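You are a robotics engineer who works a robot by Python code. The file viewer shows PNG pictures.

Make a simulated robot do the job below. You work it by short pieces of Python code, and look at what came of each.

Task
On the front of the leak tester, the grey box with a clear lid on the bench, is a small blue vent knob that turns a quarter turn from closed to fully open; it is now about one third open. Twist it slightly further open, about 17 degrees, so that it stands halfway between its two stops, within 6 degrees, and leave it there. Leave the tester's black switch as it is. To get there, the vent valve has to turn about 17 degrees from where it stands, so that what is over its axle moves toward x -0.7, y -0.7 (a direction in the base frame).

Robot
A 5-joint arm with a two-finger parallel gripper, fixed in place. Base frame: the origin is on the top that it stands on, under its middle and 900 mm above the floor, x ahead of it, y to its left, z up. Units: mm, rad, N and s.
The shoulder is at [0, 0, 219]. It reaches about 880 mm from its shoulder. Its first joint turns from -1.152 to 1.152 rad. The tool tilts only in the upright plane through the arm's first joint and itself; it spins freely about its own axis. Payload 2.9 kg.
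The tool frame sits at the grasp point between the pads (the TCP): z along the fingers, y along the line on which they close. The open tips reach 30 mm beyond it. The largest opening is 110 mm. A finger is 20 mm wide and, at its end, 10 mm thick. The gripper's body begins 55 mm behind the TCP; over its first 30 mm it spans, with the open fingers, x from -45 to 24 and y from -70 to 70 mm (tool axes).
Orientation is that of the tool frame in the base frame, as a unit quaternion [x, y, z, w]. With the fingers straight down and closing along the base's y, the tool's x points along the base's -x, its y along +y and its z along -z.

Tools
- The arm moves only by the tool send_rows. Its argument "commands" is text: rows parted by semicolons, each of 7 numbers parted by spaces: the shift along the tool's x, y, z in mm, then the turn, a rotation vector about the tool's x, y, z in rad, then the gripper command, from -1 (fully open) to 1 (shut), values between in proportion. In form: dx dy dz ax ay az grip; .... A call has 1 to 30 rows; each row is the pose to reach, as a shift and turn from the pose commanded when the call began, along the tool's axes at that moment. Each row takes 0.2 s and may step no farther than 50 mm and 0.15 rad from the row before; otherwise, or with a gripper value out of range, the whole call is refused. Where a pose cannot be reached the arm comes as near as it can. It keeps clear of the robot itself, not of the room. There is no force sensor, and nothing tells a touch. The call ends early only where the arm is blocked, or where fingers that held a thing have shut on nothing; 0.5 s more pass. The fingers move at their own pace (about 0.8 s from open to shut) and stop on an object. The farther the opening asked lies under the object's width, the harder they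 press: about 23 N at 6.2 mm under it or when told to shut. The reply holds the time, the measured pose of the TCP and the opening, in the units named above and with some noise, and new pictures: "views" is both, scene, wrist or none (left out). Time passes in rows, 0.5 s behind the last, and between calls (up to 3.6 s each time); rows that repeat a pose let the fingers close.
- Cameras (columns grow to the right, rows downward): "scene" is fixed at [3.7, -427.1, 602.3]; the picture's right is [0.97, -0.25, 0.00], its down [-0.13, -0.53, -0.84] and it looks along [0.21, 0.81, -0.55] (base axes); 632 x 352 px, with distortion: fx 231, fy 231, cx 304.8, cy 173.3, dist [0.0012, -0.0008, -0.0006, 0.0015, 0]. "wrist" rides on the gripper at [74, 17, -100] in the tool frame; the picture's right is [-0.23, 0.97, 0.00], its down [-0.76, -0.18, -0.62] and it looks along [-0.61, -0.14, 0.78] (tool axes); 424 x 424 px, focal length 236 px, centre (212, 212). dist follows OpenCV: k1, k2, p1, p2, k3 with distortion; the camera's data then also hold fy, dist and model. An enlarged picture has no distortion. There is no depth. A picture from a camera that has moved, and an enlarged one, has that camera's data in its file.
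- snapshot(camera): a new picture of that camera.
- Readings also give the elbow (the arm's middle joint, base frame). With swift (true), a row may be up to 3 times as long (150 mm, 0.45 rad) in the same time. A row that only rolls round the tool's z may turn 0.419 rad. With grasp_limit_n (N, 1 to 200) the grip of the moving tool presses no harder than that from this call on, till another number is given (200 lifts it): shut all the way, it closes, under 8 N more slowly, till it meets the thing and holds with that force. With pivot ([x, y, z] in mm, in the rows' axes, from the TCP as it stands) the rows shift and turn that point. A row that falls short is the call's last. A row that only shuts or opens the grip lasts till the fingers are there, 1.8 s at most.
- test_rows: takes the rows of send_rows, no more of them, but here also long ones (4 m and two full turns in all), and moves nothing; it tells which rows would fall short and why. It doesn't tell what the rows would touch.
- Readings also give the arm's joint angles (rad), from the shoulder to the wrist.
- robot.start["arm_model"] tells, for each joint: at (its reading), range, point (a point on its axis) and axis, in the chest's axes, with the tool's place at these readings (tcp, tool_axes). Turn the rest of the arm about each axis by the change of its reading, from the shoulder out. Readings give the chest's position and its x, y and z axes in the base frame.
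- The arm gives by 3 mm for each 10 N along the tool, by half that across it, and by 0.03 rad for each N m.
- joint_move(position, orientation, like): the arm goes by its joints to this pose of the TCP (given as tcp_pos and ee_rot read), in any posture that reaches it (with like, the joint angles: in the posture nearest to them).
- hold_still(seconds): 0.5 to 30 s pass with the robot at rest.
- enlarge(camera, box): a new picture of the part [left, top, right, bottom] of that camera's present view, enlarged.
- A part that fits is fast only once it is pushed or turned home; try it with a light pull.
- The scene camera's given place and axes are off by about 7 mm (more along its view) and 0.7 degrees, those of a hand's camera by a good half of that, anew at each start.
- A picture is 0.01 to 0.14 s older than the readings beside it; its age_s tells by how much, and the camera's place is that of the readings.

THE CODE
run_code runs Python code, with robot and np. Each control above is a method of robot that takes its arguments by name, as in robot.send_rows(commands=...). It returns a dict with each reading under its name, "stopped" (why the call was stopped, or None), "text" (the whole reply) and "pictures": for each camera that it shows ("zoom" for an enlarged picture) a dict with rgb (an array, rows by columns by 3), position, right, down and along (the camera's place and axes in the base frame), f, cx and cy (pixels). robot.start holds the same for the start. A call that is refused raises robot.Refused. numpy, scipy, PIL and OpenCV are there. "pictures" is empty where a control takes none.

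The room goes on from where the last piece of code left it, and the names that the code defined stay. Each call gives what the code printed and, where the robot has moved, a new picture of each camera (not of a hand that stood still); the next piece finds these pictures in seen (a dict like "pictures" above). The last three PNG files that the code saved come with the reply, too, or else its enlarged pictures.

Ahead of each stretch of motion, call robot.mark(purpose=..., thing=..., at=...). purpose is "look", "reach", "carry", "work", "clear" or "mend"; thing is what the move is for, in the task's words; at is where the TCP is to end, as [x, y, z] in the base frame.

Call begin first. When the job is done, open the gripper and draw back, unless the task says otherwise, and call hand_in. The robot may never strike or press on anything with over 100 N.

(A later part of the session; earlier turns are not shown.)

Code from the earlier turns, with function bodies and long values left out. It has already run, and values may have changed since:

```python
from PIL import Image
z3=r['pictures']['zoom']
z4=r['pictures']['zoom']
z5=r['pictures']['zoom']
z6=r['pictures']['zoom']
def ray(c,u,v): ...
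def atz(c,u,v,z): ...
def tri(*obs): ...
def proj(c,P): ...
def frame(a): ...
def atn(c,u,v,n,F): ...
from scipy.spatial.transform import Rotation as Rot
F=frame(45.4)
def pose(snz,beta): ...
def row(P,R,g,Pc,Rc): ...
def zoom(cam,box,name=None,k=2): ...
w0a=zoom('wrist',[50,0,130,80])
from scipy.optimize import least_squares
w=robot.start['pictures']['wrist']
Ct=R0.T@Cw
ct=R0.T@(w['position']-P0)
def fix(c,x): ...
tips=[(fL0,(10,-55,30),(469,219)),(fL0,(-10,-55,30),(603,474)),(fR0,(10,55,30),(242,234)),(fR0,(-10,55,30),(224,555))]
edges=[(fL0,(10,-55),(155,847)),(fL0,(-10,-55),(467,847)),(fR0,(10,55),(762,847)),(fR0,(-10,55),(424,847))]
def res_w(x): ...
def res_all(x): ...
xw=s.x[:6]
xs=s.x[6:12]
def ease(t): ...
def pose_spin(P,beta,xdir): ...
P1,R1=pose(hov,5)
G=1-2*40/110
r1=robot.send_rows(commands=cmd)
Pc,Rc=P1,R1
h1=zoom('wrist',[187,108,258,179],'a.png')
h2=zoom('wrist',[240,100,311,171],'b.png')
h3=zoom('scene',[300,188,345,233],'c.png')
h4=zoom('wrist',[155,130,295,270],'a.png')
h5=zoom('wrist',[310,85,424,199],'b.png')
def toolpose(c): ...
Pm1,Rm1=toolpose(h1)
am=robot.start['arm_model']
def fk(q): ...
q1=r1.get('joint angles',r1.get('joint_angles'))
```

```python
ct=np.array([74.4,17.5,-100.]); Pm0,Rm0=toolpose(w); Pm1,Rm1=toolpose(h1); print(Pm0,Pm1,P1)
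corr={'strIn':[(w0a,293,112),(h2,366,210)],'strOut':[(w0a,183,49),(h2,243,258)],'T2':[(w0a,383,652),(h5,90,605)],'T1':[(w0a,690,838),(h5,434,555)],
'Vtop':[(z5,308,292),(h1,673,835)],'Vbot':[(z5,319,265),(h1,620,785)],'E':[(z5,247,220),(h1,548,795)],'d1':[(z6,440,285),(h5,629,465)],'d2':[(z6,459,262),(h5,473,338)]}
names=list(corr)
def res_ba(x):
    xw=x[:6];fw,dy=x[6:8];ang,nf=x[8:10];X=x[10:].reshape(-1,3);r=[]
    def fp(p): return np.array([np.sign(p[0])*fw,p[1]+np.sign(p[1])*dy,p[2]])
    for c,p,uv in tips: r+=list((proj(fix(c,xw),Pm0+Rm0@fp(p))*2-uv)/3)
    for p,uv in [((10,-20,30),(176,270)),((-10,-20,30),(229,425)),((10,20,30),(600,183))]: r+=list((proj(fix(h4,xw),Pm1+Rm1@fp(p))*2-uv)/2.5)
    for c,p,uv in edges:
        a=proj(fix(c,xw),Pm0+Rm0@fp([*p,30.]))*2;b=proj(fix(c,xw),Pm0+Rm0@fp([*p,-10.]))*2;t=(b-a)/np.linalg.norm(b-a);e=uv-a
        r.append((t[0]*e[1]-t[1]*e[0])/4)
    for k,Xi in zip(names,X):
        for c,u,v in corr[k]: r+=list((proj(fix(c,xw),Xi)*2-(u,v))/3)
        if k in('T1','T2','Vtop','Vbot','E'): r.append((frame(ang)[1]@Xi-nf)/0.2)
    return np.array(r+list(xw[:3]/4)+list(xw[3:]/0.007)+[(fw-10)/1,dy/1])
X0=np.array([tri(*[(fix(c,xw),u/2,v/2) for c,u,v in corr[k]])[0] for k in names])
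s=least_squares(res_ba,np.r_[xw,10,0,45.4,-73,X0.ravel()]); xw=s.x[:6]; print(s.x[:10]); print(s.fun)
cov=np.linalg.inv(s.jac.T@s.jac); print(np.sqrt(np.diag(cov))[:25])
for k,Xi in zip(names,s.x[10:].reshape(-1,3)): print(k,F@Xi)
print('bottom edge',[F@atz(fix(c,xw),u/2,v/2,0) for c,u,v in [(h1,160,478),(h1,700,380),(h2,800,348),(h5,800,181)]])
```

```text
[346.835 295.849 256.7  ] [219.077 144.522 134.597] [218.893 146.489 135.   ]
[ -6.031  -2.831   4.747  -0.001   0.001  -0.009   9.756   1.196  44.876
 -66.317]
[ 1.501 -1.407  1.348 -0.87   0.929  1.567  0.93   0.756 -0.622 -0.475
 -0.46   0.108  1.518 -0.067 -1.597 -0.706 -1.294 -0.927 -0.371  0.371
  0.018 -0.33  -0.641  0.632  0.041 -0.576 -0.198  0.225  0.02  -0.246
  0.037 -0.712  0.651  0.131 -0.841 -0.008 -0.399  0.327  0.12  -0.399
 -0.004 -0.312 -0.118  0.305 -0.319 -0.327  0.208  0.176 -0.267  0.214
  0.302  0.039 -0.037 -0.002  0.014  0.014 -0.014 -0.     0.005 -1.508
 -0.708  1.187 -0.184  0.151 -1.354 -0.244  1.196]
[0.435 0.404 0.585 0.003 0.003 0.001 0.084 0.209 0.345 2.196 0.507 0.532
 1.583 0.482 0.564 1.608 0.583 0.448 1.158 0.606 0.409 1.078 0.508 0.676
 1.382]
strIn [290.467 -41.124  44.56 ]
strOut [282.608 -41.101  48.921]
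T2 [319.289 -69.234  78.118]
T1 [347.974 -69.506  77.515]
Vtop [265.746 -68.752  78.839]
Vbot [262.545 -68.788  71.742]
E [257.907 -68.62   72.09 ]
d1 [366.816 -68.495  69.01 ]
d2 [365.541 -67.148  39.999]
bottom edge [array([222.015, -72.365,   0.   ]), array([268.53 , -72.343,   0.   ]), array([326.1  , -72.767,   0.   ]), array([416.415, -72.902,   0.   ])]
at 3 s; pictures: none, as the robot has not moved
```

```python
import cv2
from scipy.spatial import ConvexHull
h6=zoom('scene',[303,192,337,226]); 
def draw(c,polys,name,k=2):
    im=cv2.resize(np.ascontiguousarray(c['rgb']),None,fx=k,fy=k,interpolation=cv2.INTER_CUBIC)
    for pts,col in polys:
        cv2.polylines(im,[np.round((np.array(pts)*k-0.5)*16).astype(np.int32)],True,col,1,cv2.LINE_AA,4)
    Image.fromarray(im).save(name)
sph=np.array([[np.cos(a)*np.cos(b),np.sin(a)*np.cos(b),np.sin(b)] for a in np.linspace(0,np.pi/2,5) for b in np.linspace(0,np.pi/2,5)])
def rbox(h,r): return np.vstack([(np.array(h)-r+r*sph)*[i,j,k] for i in(-1,1) for j in(-1,1) for k in(-1,1)])
def blade(s0,z0,n0,n1,L,T,phi,r=1.5):
    p=rbox([T/2,(n1-n0)/2,L/2],r);a=np.radians(phi)
    return np.column_stack([s0+p[:,0]*np.cos(a)-p[:,2]*np.sin(a),(n0+n1)/2+p[:,1],z0+p[:,0]*np.sin(a)+p[:,2]*np.cos(a)])@F
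def disc(s0,z0,n0,n1,R,ch=0.9):
    a=np.linspace(0,2*np.pi,64,endpoint=False)
    return np.vstack([np.column_stack([s0+r*np.cos(a),n+0*a,z0+r*np.sin(a)]) for n,r in((n0,R-ch),(n0+ch,R),(n1-ch,R),(n1,R-ch))])@F
def hull(c,X): p=proj(c,X); return p[ConvexHull(p).vertices]
def sdist(c,X,uv):
    e=ConvexHull(proj(c,X)).equations; return (np.array(uv)@e[:,:2].T+e[:,2]).max(1)
def finger(P,R,wd,sg):
    p=np.array([[x,sg*(wd/2+y),z] for x in(-9.8,9.8) for y,z in((1.2,30),(7,30),(9,29),(10,27),(10,5),(1.2,5))]); return P+p@R.T
cs=fix(h6,xs)
draw(h6,[(hull(cs,finger(Pm1,Rm1,40,sg)),(255,255,0)) for sg in(-1,1)],'a.png')
print(proj(fix(h3,xs),Pm1+Rm1@[-9.8,21.2,30])*2)
cw=fix(h4,xw); draw(h4,[(hull(cw,finger(Pm1,Rm1,40,sg)),(255,255,0)) for sg in(-1,1)],'b.png')
```

```text
[682.73  152.706]
at 3 s; pictures: a.png, b.png
```

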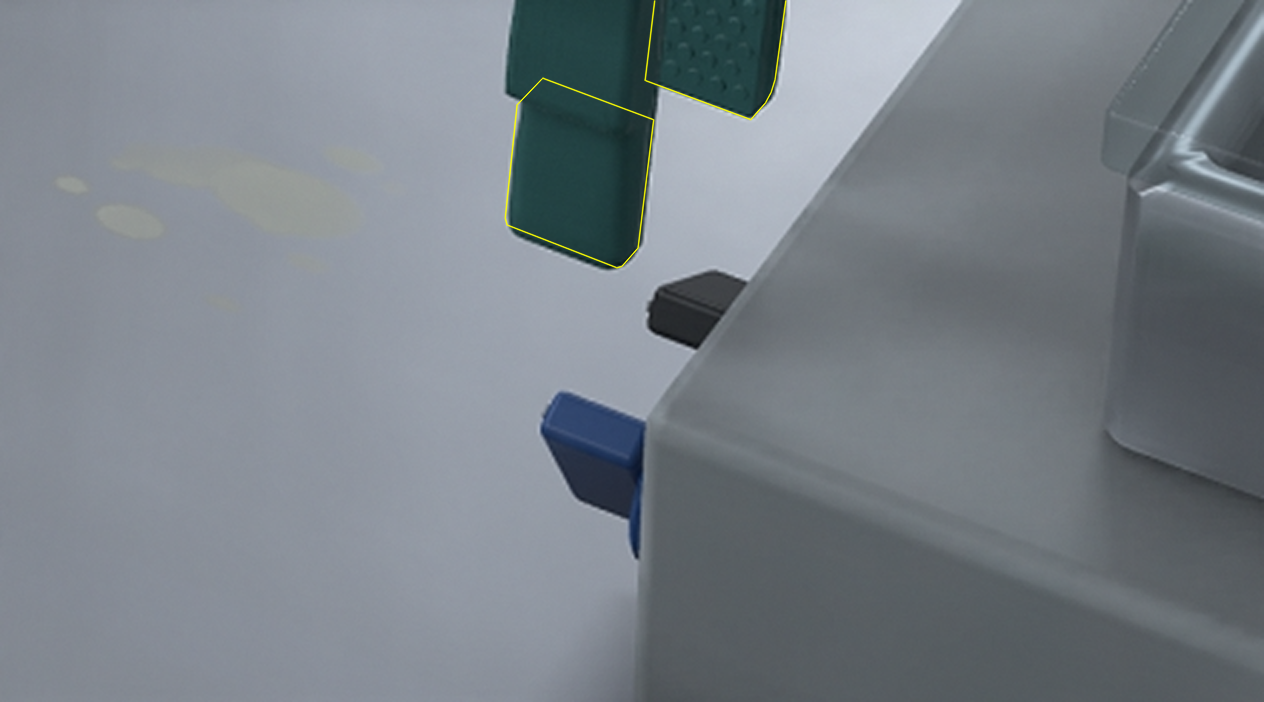

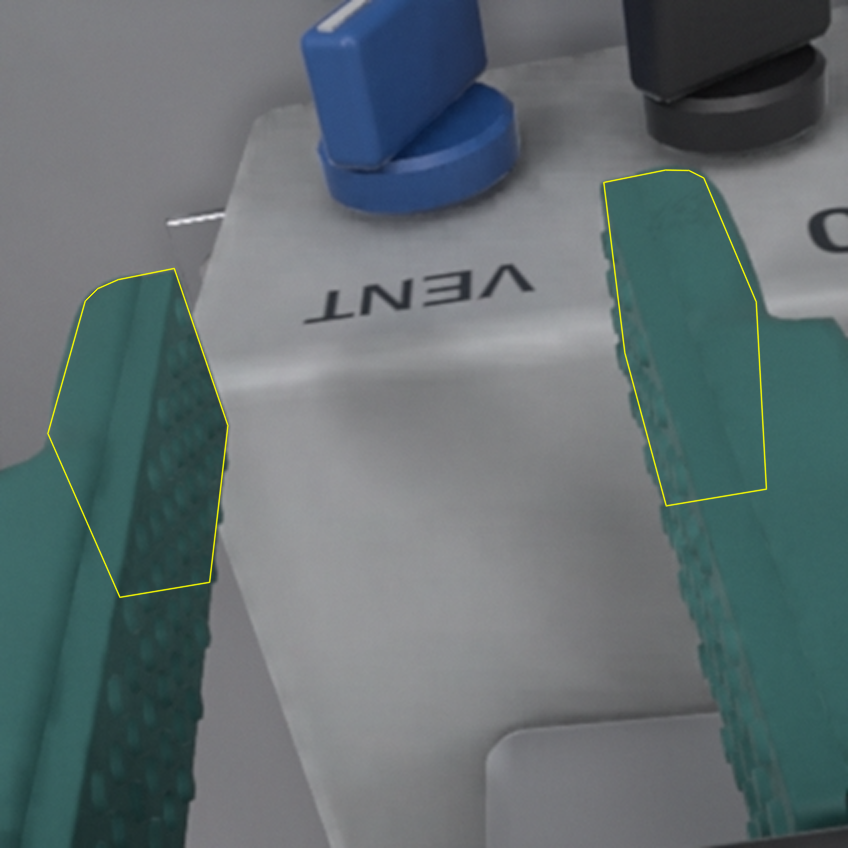

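```python
cw=fix(h1,xw);cs=fix(h6,xs);cb=fix(h2,xw)
bw=np.array([(213,360),(235,460),(258,560),(290,595),(350,598),(420,553),(540,443),(579,385),(560,260),(546,175),(520,151),(465,152),(430,171),(370,213),(225,322)])/2
bs=np.array([(542,432),(558,463),(574,492),(600,508),(625,517),(570,393),(600,404),(635,418),(554,399)])/2
dw=np.array([(244,562),(254,605),(266,645),(320,679),(400,688),(500,668),(580,634),(625,598),(644,550),(636,490),(615,452),(580,430)])/2
def rk(x):
    s0,z0,n0,n1,L,T,phi,nd,R=x; B=blade(s0,z0,n0,n1,L,T,phi)
    return np.r_[sdist(cw,B,bw),sdist(cs,B,bs),sdist(cw,disc(s0,z0,nd,n0,R),dw)]
s=least_squares(rk,[250,43,-62,-43,32,8,28,-69,15]); K=s.x; print(K,s.fun)
kw=np.array([(207,285),(216,400),(227,510),(260,546),(340,545),(570,448),(624,400),(622,180),(570,138),(500,150),(400,193)])/2
ks=np.array([(648,326),(670,339),(690,346),(665,286),(705,272),(735,277)])/2
kd=np.array([(254,560),(261,620),(310,657),(400,668),(500,653),(580,620),(617,560),(616,490),(600,457)])/2
def rb(x):
    s0,z0,n0,n1,L,T,phi,nd,R=x; B=blade(s0,z0,n0,n1,L,T,phi)
    return np.r_[sdist(cb,B,kw),sdist(cs,B,ks),sdist(cb,disc(s0,z0,nd,n0,R),kd)]
s=least_squares(rb,[295,43,-62,-43,30,8,60,-69,13]); KB=s.x; print(KB,s.fun)
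def kp(c,K,phi=None): return [(hull(c,blade(*K[:6],K[6] if phi is None else phi)),(255,255,0)),(hull(c,disc(K[0],K[1],K[7],K[2],K[8])),(255,0,0))]
draw(h1,kp(cw,K),'a.png'); draw(h6,kp(cs,K)+kp(cs,KB),'b.png'); c=fix(z3,xw); draw(z3,kp(c,K)+kp(c,KB),'c.png')
```

```text
[250.453  41.53  -61.124 -42.12   31.512   8.122  28.998 -68.535  13.958] [-0.705  0.7    1.62  -0.981 -2.05   2.091  0.317 -0.8    0.238  0.411
  0.513  0.538  0.184  0.982 -0.111 -4.237 -3.905 -1.163  1.479  1.053
  0.923  1.211  1.003 -4.764 -0.014  0.337  0.239  0.074  0.345 -0.88
 -0.283  0.88  -0.267  0.464 -1.379  0.079]
[293.523  41.119 -61.301 -42.467  27.498   7.656  60.681 -69.133  11.873] [-0.784  0.584  0.99  -1.818  0.29  -0.161 -0.201  0.9    0.093  1.213
 -0.663 -2.039  0.15  -0.113 -2.266 -1.027  1.837  0.25   0.593  0.42
 -0.814 -0.884  1.307  0.039  0.291 -1.841]
at 3 s; pictures: a.png, b.png, c.png
```

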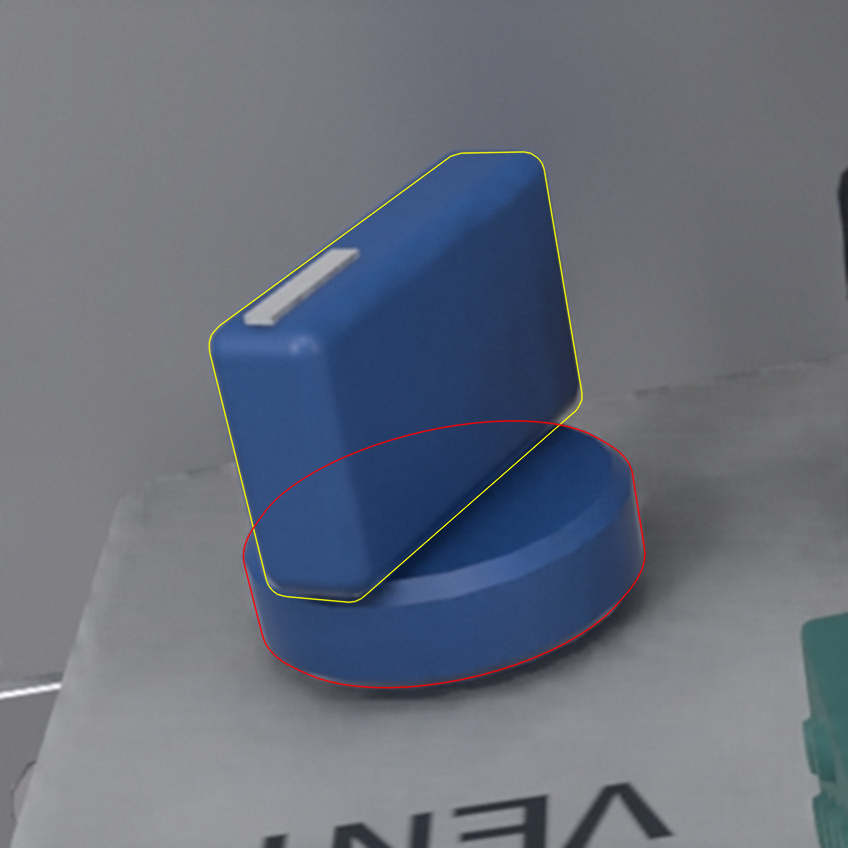

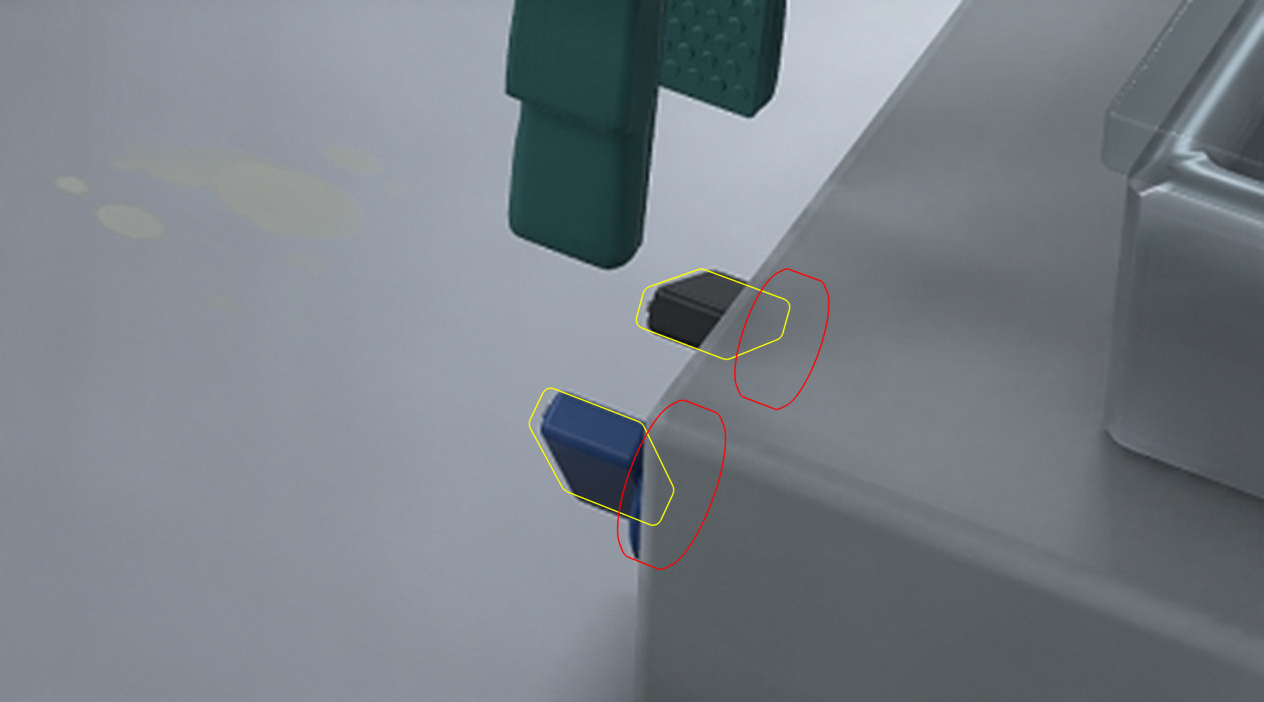

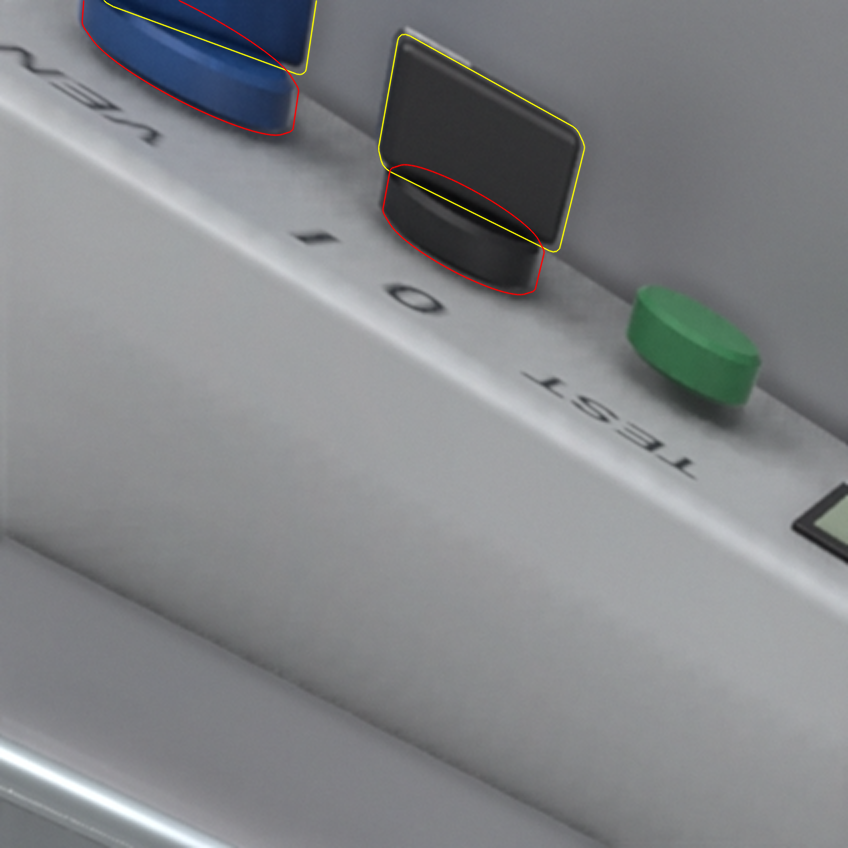

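```python
EDGE=np.array([0,20,30.])
def edge_pose(e,beta=5):
    t=np.array(e,float)+[-17,0,32]
    for _ in range(5):
        P,R=pose(t,beta); t=t+np.array(e)-F@(P+R@EDGE)
    return pose(t,beta)
def go(es,g=None,purpose=None):
    global Pc,Rc
    ps=[edge_pose(e) for e in es]; gs=g if g is not None else [G]*len(es)
    cmd=';'.join(row(P,R,gi,Pc,Rc) for (P,R),gi in zip(ps,gs))
    t=robot.test_rows(commands=cmd)['text']; assert 'every row' in t,t
    if purpose: robot.mark(purpose=purpose,thing='blue vent knob',at=ps[-1][0].round(1).tolist())
    r=robot.send_rows(commands=cmd); Pc,Rc=ps[-1]; print(r['text'],r['stopped'],'\ncmd',Pc); return r
e1=F@(Pc+Rc@EDGE); e2=np.array([253.5,-47.5,55.]); print(e1)
r2=go([e1+(e2-e1)*ease(i/7) for i in range(1,8)],purpose='reach')
k1=zoom('wrist',[195,110,295,210],'a.png'); k2=zoom('scene',[303,192,337,226],'b.png')
Pm2,Rm2=toolpose(k1); print('edge',F@(Pm2+Rm2@EDGE))
c=fix(k1,xw); draw(k1,kp(c,K)+[(hull(c,finger(Pm2,Rm2,40,1)),(0,255,0))],'c.png')
```

```text
[275.366 -52.474 103.406]
clock: 4.5
tcp_pos: [199.1, 134.9, 85.9]
ee_rot: [0.379, 0.925, -0.036, -0.024]
gripper_width: 39.9
joint angles: [-0.593, 0.063, 0.0, 2.508, 0.0, 0.656, 1.372]
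elbow: [39.8, 28.3, 555.9]
joints allow a turn about the tool's z of: [1.571, -4.363]
chest position: [0.6, 0.8, 218.6]
chest axes: [[1.0, 0.0, 0.0], [0.0, 1.0, 0.0], [0.0, 0.0, 1.0]] None 
cmd [199.995 134.416  86.594]
edge [252.823 -46.298  54.497]
at 4 s; pictures: scene, wrist, a.png, b.png, c.png
```

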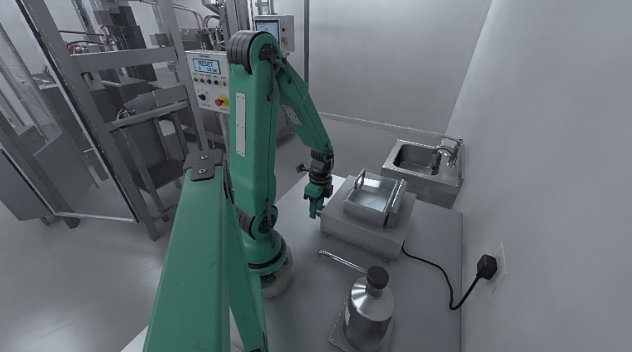

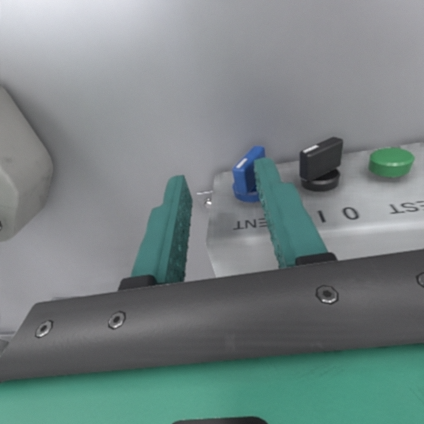

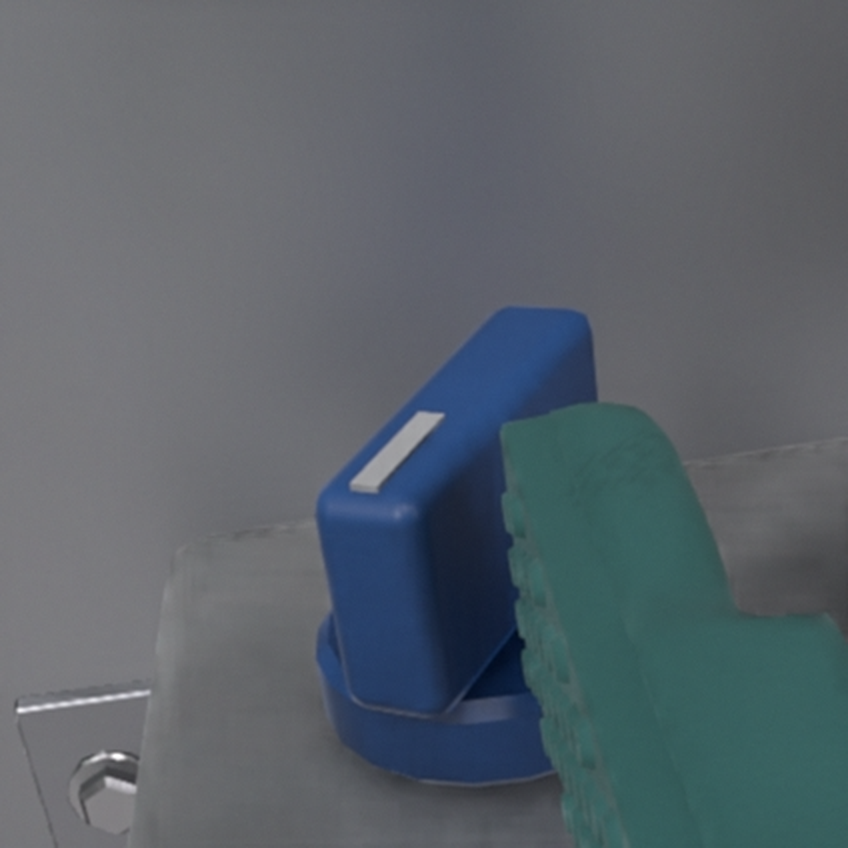

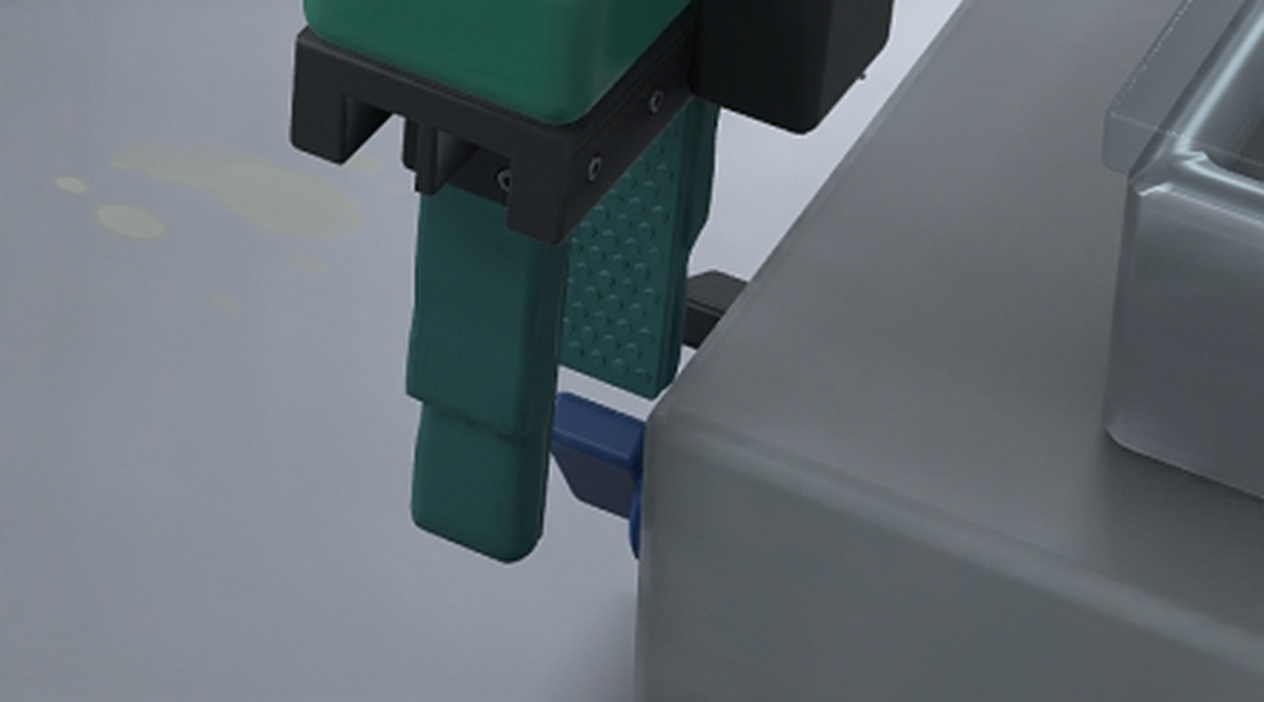

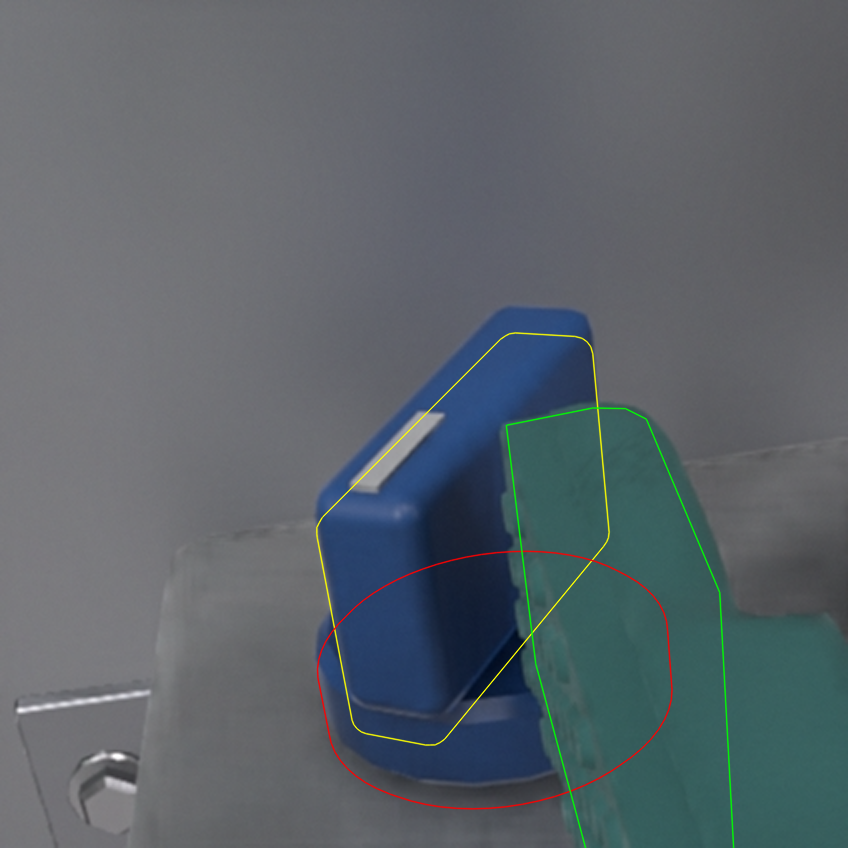

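```python
c=fix(k1,xw)
b1=np.array([(317,510),(330,610),(343,680),(380,711),(425,715),(480,670),(510,637),(596,390),(592,335),(560,308),(520,306),(480,332),(400,413),(335,480)])/2
d1=np.array([(316,655),(328,715),(360,758),(420,779),(480,783),(545,774),(326,620)])/2
def rk1(x):
    s0,dn,z0,phi=x
    return np.r_[sdist(c,blade(s0,z0,K[2]+dn,K[3]+dn,K[4],K[5],phi),b1),sdist(c,disc(s0,z0,K[7]+dn,K[2]+dn,K[8]),d1)]
s=least_squares(rk1,[K[0],2,K[1],29]); print(s.x,s.fun); K1=s.x
from scipy import ndimage as ni
def stripe_angle(z,box):
    c=fix(z,xw); im=z['rgb'].astype(float); blue=(im[...,2]-im[...,0]>25)&(im[...,2]-im[...,1]>15)
    lab,n=ni.label(blue); blue=lab==1+np.argmax(ni.sum(blue,lab,range(1,n+1)))
    hole=ni.binary_fill_holes(blue)&~blue; lab,n=ni.label(hole); m=lab==1+np.argmax(ni.sum(hole,lab,range(1,n+1)))
    v,u=np.nonzero(m); X=np.array([atn(c,a+.5,b+.5,-41,F) for a,b in zip(u,v)])[:,[0,2]]
    d=np.linalg.svd(X-X.mean(0))[2][0]; d*=np.sign(d[1]); return np.degrees(np.arctan2(-d[0],d[1])),X.mean(0),m.sum()
def edge_angle(z,x,p,q,n=-42):
    c=fix(z,x); im=z['rgb'].astype(float)[...,0]; p=np.array(p)/2;q=np.array(q)/2;t=(q-p)/np.linalg.norm(q-p);nn=np.array([-t[1],t[0]]);pts=[]
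    for a in np.linspace(0,1,40):
        o=np.linspace(-4,4,65);S=p+(q-p)*a+o[:,None]*nn;g=np.abs(np.gradient(ni.map_coordinates(im,[S[:,1]-.5,S[:,0]-.5],order=3)))**3
        pts.append((S*g[:,None]).sum(0)/g.sum())
    X=np.array([atn(c,*a,n,F) for a in pts])[:,[0,2]];d=np.linalg.svd(X-X.mean(0))[2][0];d*=np.sign(d[1]);return np.degrees(np.arctan2(-d[0],d[1]))
print(stripe_angle(k1,None),stripe_angle(h1,None))
print(edge_angle(k1,xw,(345,470),(485,327)),edge_angle(h1,xw,(240,310),(430,171)),edge_angle(h6,xs,(546,440),(571,487)),edge_angle(z4,xs,(511,398),(543,460)))
print('black',edge_angle(h2,xw,(390,198),(525,139)))
```

```text
[250.573   1.824  40.784  29.014] [-1.033  1.906  2.048 -0.154 -2.132  0.301  1.216 -0.65  -0.151  0.861
  0.828  0.194 -0.698 -1.847  0.021  0.064  0.793 -0.117 -0.461 -0.019
 -1.388]
(np.float64(26.92123536060171), array([245.971,  47.053]), np.int64(598)) (np.float64(26.239167751263505), array([246.28 ,  51.816]), np.int64(610))
27.740636238688854 25.358166621917164 28.719263193189754 28.890923613016117
black 60.13766910543454
at 4 s; pictures: none, as the robot has not moved
```

```python
D=[(-1.5,0,-0.4),(-3.4,0,-0.95),(-5.0,0,-1.35),(-6.3,0,-1.7),(-7.1,0,-2.0)]
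r3=go([e2+d for d in D],purpose='work'); e3=e2+D[-1]
k3=zoom('wrist',[195,110,295,210],'a.png'); k4=zoom('scene',[303,192,337,226],'b.png')
Pm3,Rm3=toolpose(k3); print('edge',F@(Pm3+Rm3@EDGE)); print(stripe_angle(k3,None))
KK=K.copy();KK[0]=K1[0];KK[1]=K1[2];KK[[2,3,7]]+=K1[1]
c=fix(k3,xw); draw(k3,kp(c,KK,45),'c.png')
```

```text
clock: 5.7
tcp_pos: [196.5, 129.7, 84.9]
ee_rot: [0.38, 0.924, -0.033, -0.022]
gripper_width: 40.8
joint angles: [-0.585, 0.049, 0.0, 2.529, 0.0, 0.642, 1.365]
elbow: [39.5, 23.6, 556.3]
joints allow a turn about the tool's z of: [1.571, -4.363]
chest position: [0.6, 0.8, 218.6]
chest axes: [[1.0, 0.0, 0.0], [0.0, 1.0, 0.0], [0.0, 0.0, 1.0]] None 
cmd [195.019 129.348  84.592]
edge [248.178 -48.148  54.505]
(np.float64(30.824065144961086), array([246.237,  49.572]), np.int64(621))
at 6 s; pictures: scene, wrist, a.png, b.png, c.png
```

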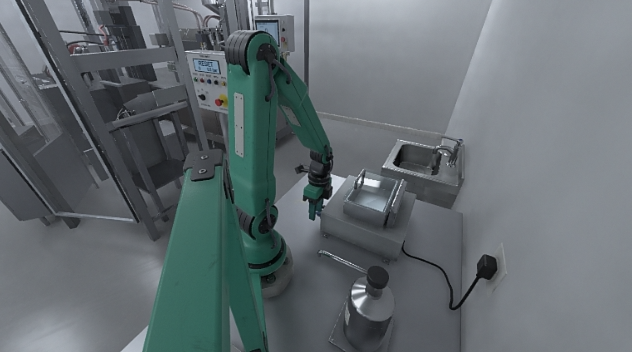

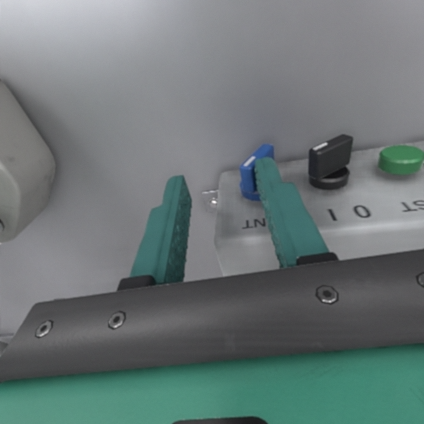

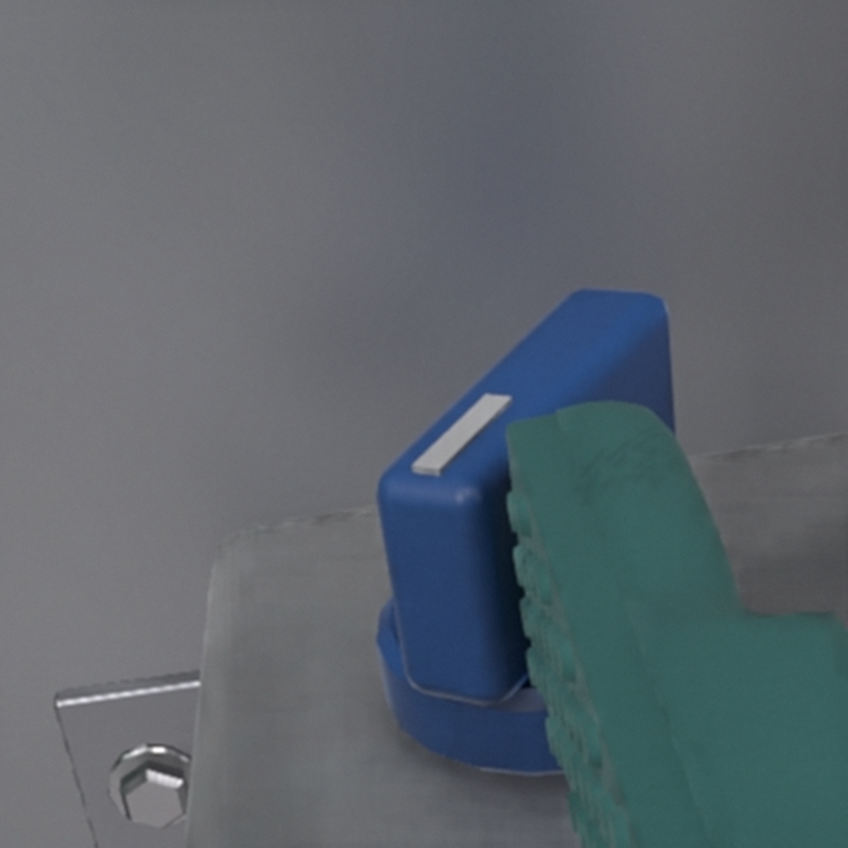

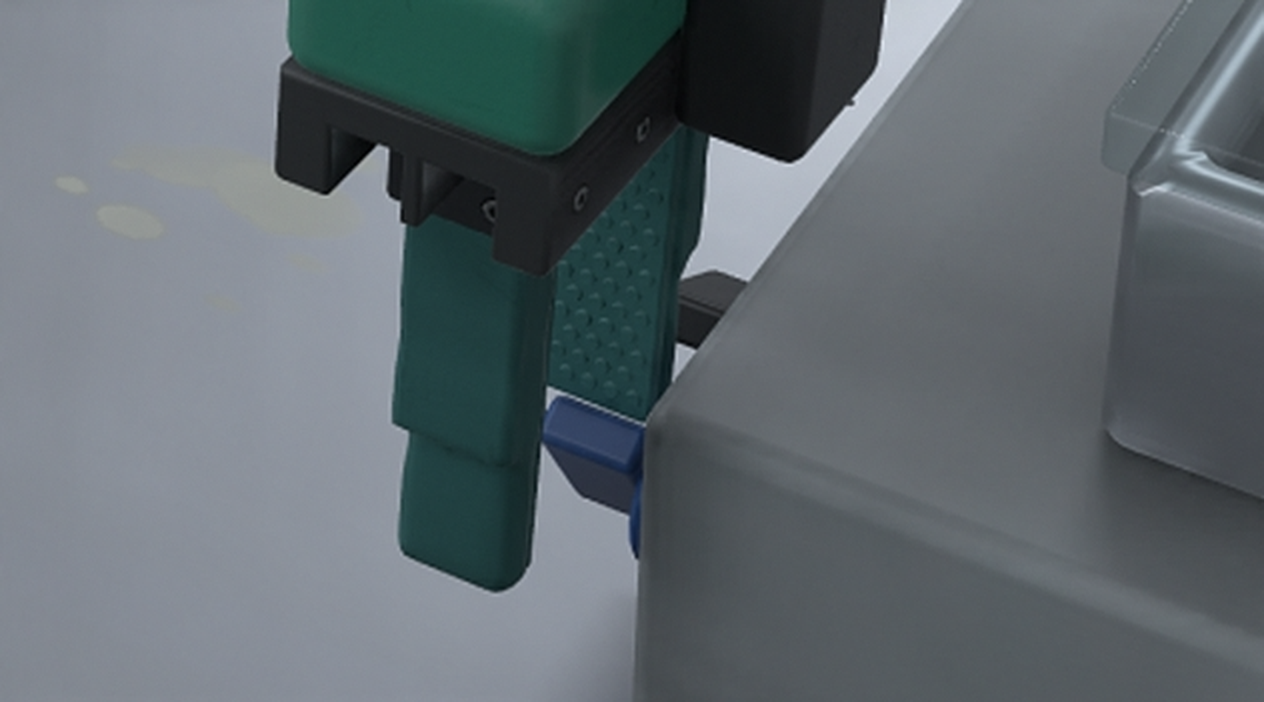

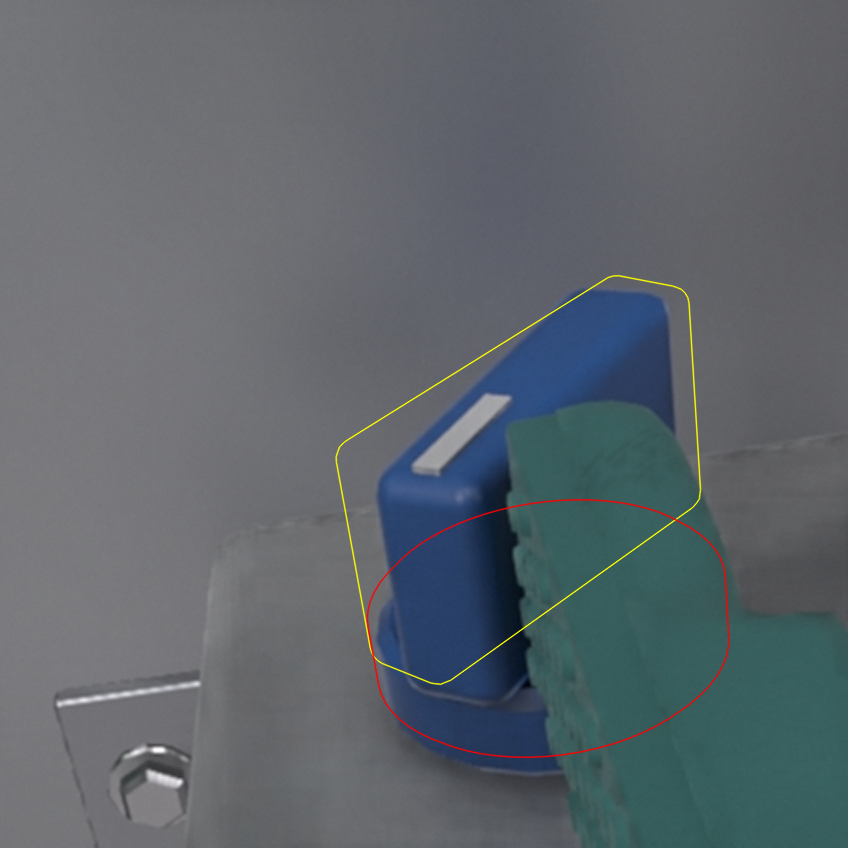

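```python
print(edge_angle(k3,xw,(405,452),(555,309)),edge_angle(k4,xs,(549,449),(574,488)))
D=[(-0.9,0,-0.55),(-1.8,0,-1.1),(-2.6,0,-1.65)]
r4=go([e3+d for d in D],purpose='work'); e4=e3+D[-1]
k5=zoom('wrist',[195,110,295,210],'a.png'); k6=zoom('scene',[303,192,337,226],'b.png')
Pm4,Rm4=toolpose(k5); print('edge',F@(Pm4+Rm4@EDGE))
c=fix(k5,xw); draw(k5,kp(c,KK,45),'c.png'); print(stripe_angle(k5,None))
```

```text
31.22690044195699 32.05817797846368
clock: 6.5
tcp_pos: [194.9, 128.5, 84.5]
ee_rot: [0.379, 0.925, -0.033, -0.023]
gripper_width: 40.1
joint angles: [-0.583, 0.045, 0.0, 2.539, 0.0, 0.639, 1.36]
elbow: [38.5, 23.7, 557.6]
joints allow a turn about the tool's z of: [1.571, -4.363]
chest position: [0.6, 0.8, 218.6]
chest axes: [[1.0, 0.0, 0.0], [0.0, 1.0, 0.0], [0.0, 0.0, 1.0]] None 
cmd [193.197 127.491  82.941]
edge [244.602 -47.224  54.544]
Traceback (most recent call last):
  File "code18", line 6, in <module>
    c=fix(k5,xw); draw(k5,kp(c,KK,45),'c.png'); print(stripe_angle(k5,None))
                                                      ~~~~~~~~~~~~^^^^^^^^^
  File "code16", line 12, in stripe_angle
    hole=ni.binary_fill_holes(blue)&~blue; lab,n=ni.label(hole); m=lab==1+np.argmax(ni.sum(hole,lab,range(1,n+1)))
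                                                                          ~~~~~~~~~^^^^^^^^^^^^^^^^^^^^^^^^^^^^^^^
ValueError: attempt to get argmax of an empty sequence
at 7 s; pictures: scene, wrist, a.png, b.png, c.png
```

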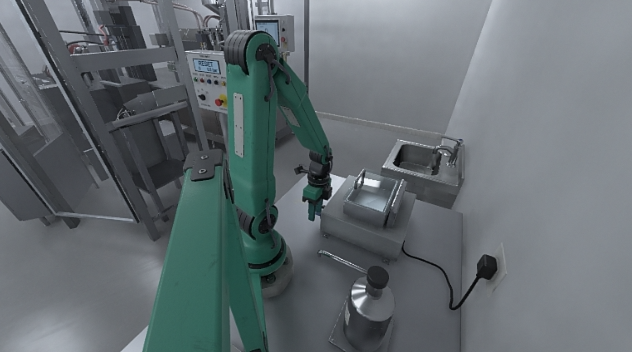

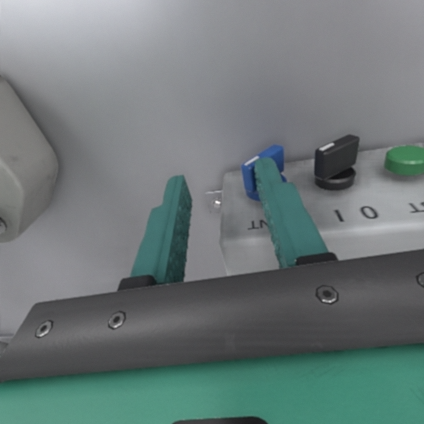

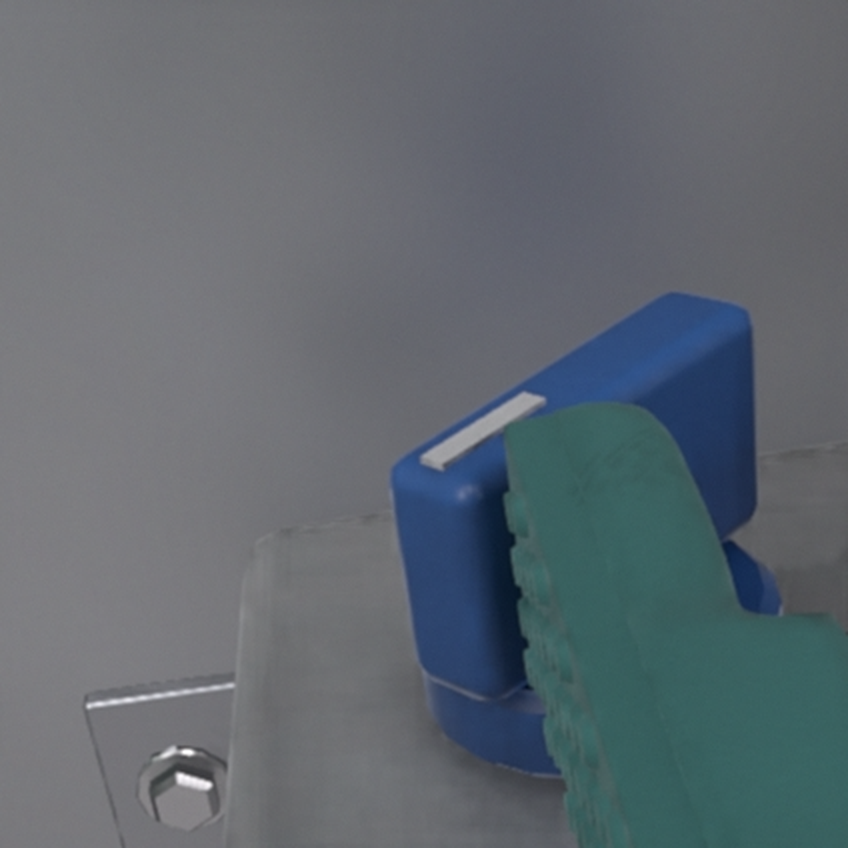

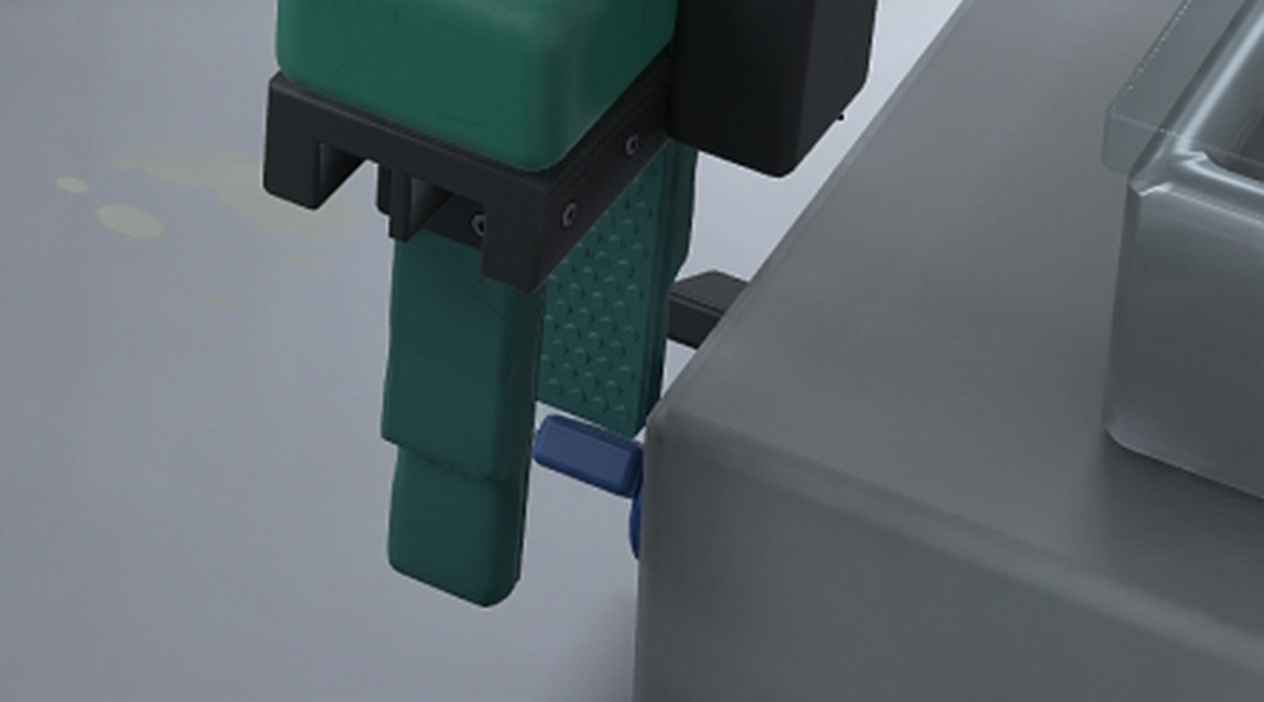

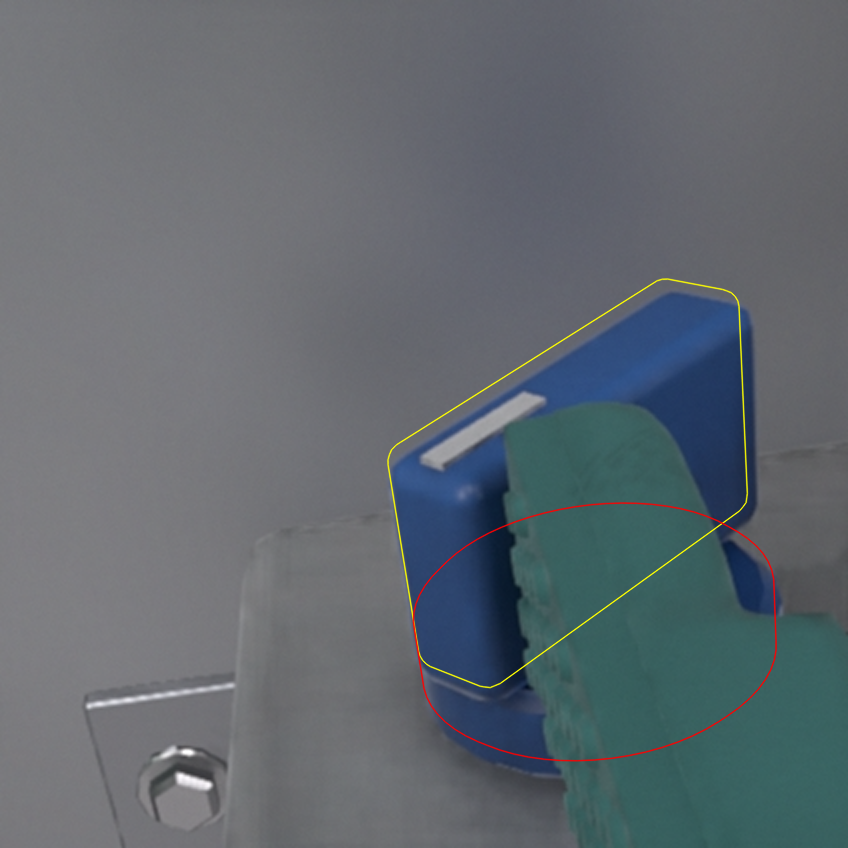

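```python
print(edge_angle(k5,xw,(545,368),(655,301)))
c=fix(k5,xw)
b1=np.array([(391,480),(404,570),(417,655),(450,685),(480,695),(740,527),(756,480),(753,380),(751,325),(720,300),(685,293),(650,304),(550,365),(410,452)])/2
d1=np.array([(427,705),(450,740),(490,763),(540,776),(781,605),(765,568),(738,545)])/2
s=least_squares(rk1,[K[0],2,K[1],45]); print(s.x,s.fun)
```

```text
45.62664678295622
[250.788   1.518  42.523  46.301] [-0.665  0.186  0.633 -1.424 -2.706 -1.952  0.358  0.936  1.08   0.283
  0.122 -0.163 -0.072 -0.627  0.607  0.865  1.229  0.985  0.124 -1.812
 -1.224]
at 7 s; pictures: none, as the robot has not moved
```

```python
D=[(2,0,2.5),(5,0,8),(9,0,20),(15,1,38),(22,3,58),(28,5,77),(32,6,91),(34,6.5,98)]
gs=[G,G,G,0.0,-0.35,-0.7,-1,-1]
r5=go([e4+d for d in D],g=gs,purpose='clear')
u,v=proj(fix(r5['pictures'].get('wrist') or robot.snapshot(camera='wrist')['pictures']['wrist'],xw),F.T@np.array([272,-52,42.]))
m1=zoom('wrist',[int(u-45),int(v-45),int(u+45),int(v+45)],'a.png'); m2=zoom('scene',[303,192,337,226],'b.png')
c=fix(m1,xw); draw(m1,kp(c,KK,45)+kp(c,KB),'c.png')
```

```text
clock: 8.7
tcp_pos: [211.0, 155.5, 180.0]
ee_rot: [0.379, 0.925, -0.035, -0.022]
gripper_width: 110.2
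joint angles: [-0.634, -0.115, 0.0, 2.325, 0.0, 1.016, 1.412]
elbow: [-7.3, -9.4, 560.9]
joints allow a turn about the tool's z of: [1.571, -4.363]
chest position: [0.6, 0.8, 218.6]
chest axes: [[1.0, 0.0, 0.0], [0.0, 1.0, 0.0], [0.0, 0.0, 1.0]] None 
cmd [212.366 156.375 180.957]
at 9 s; pictures: scene, wrist, a.png, b.png, c.png
```

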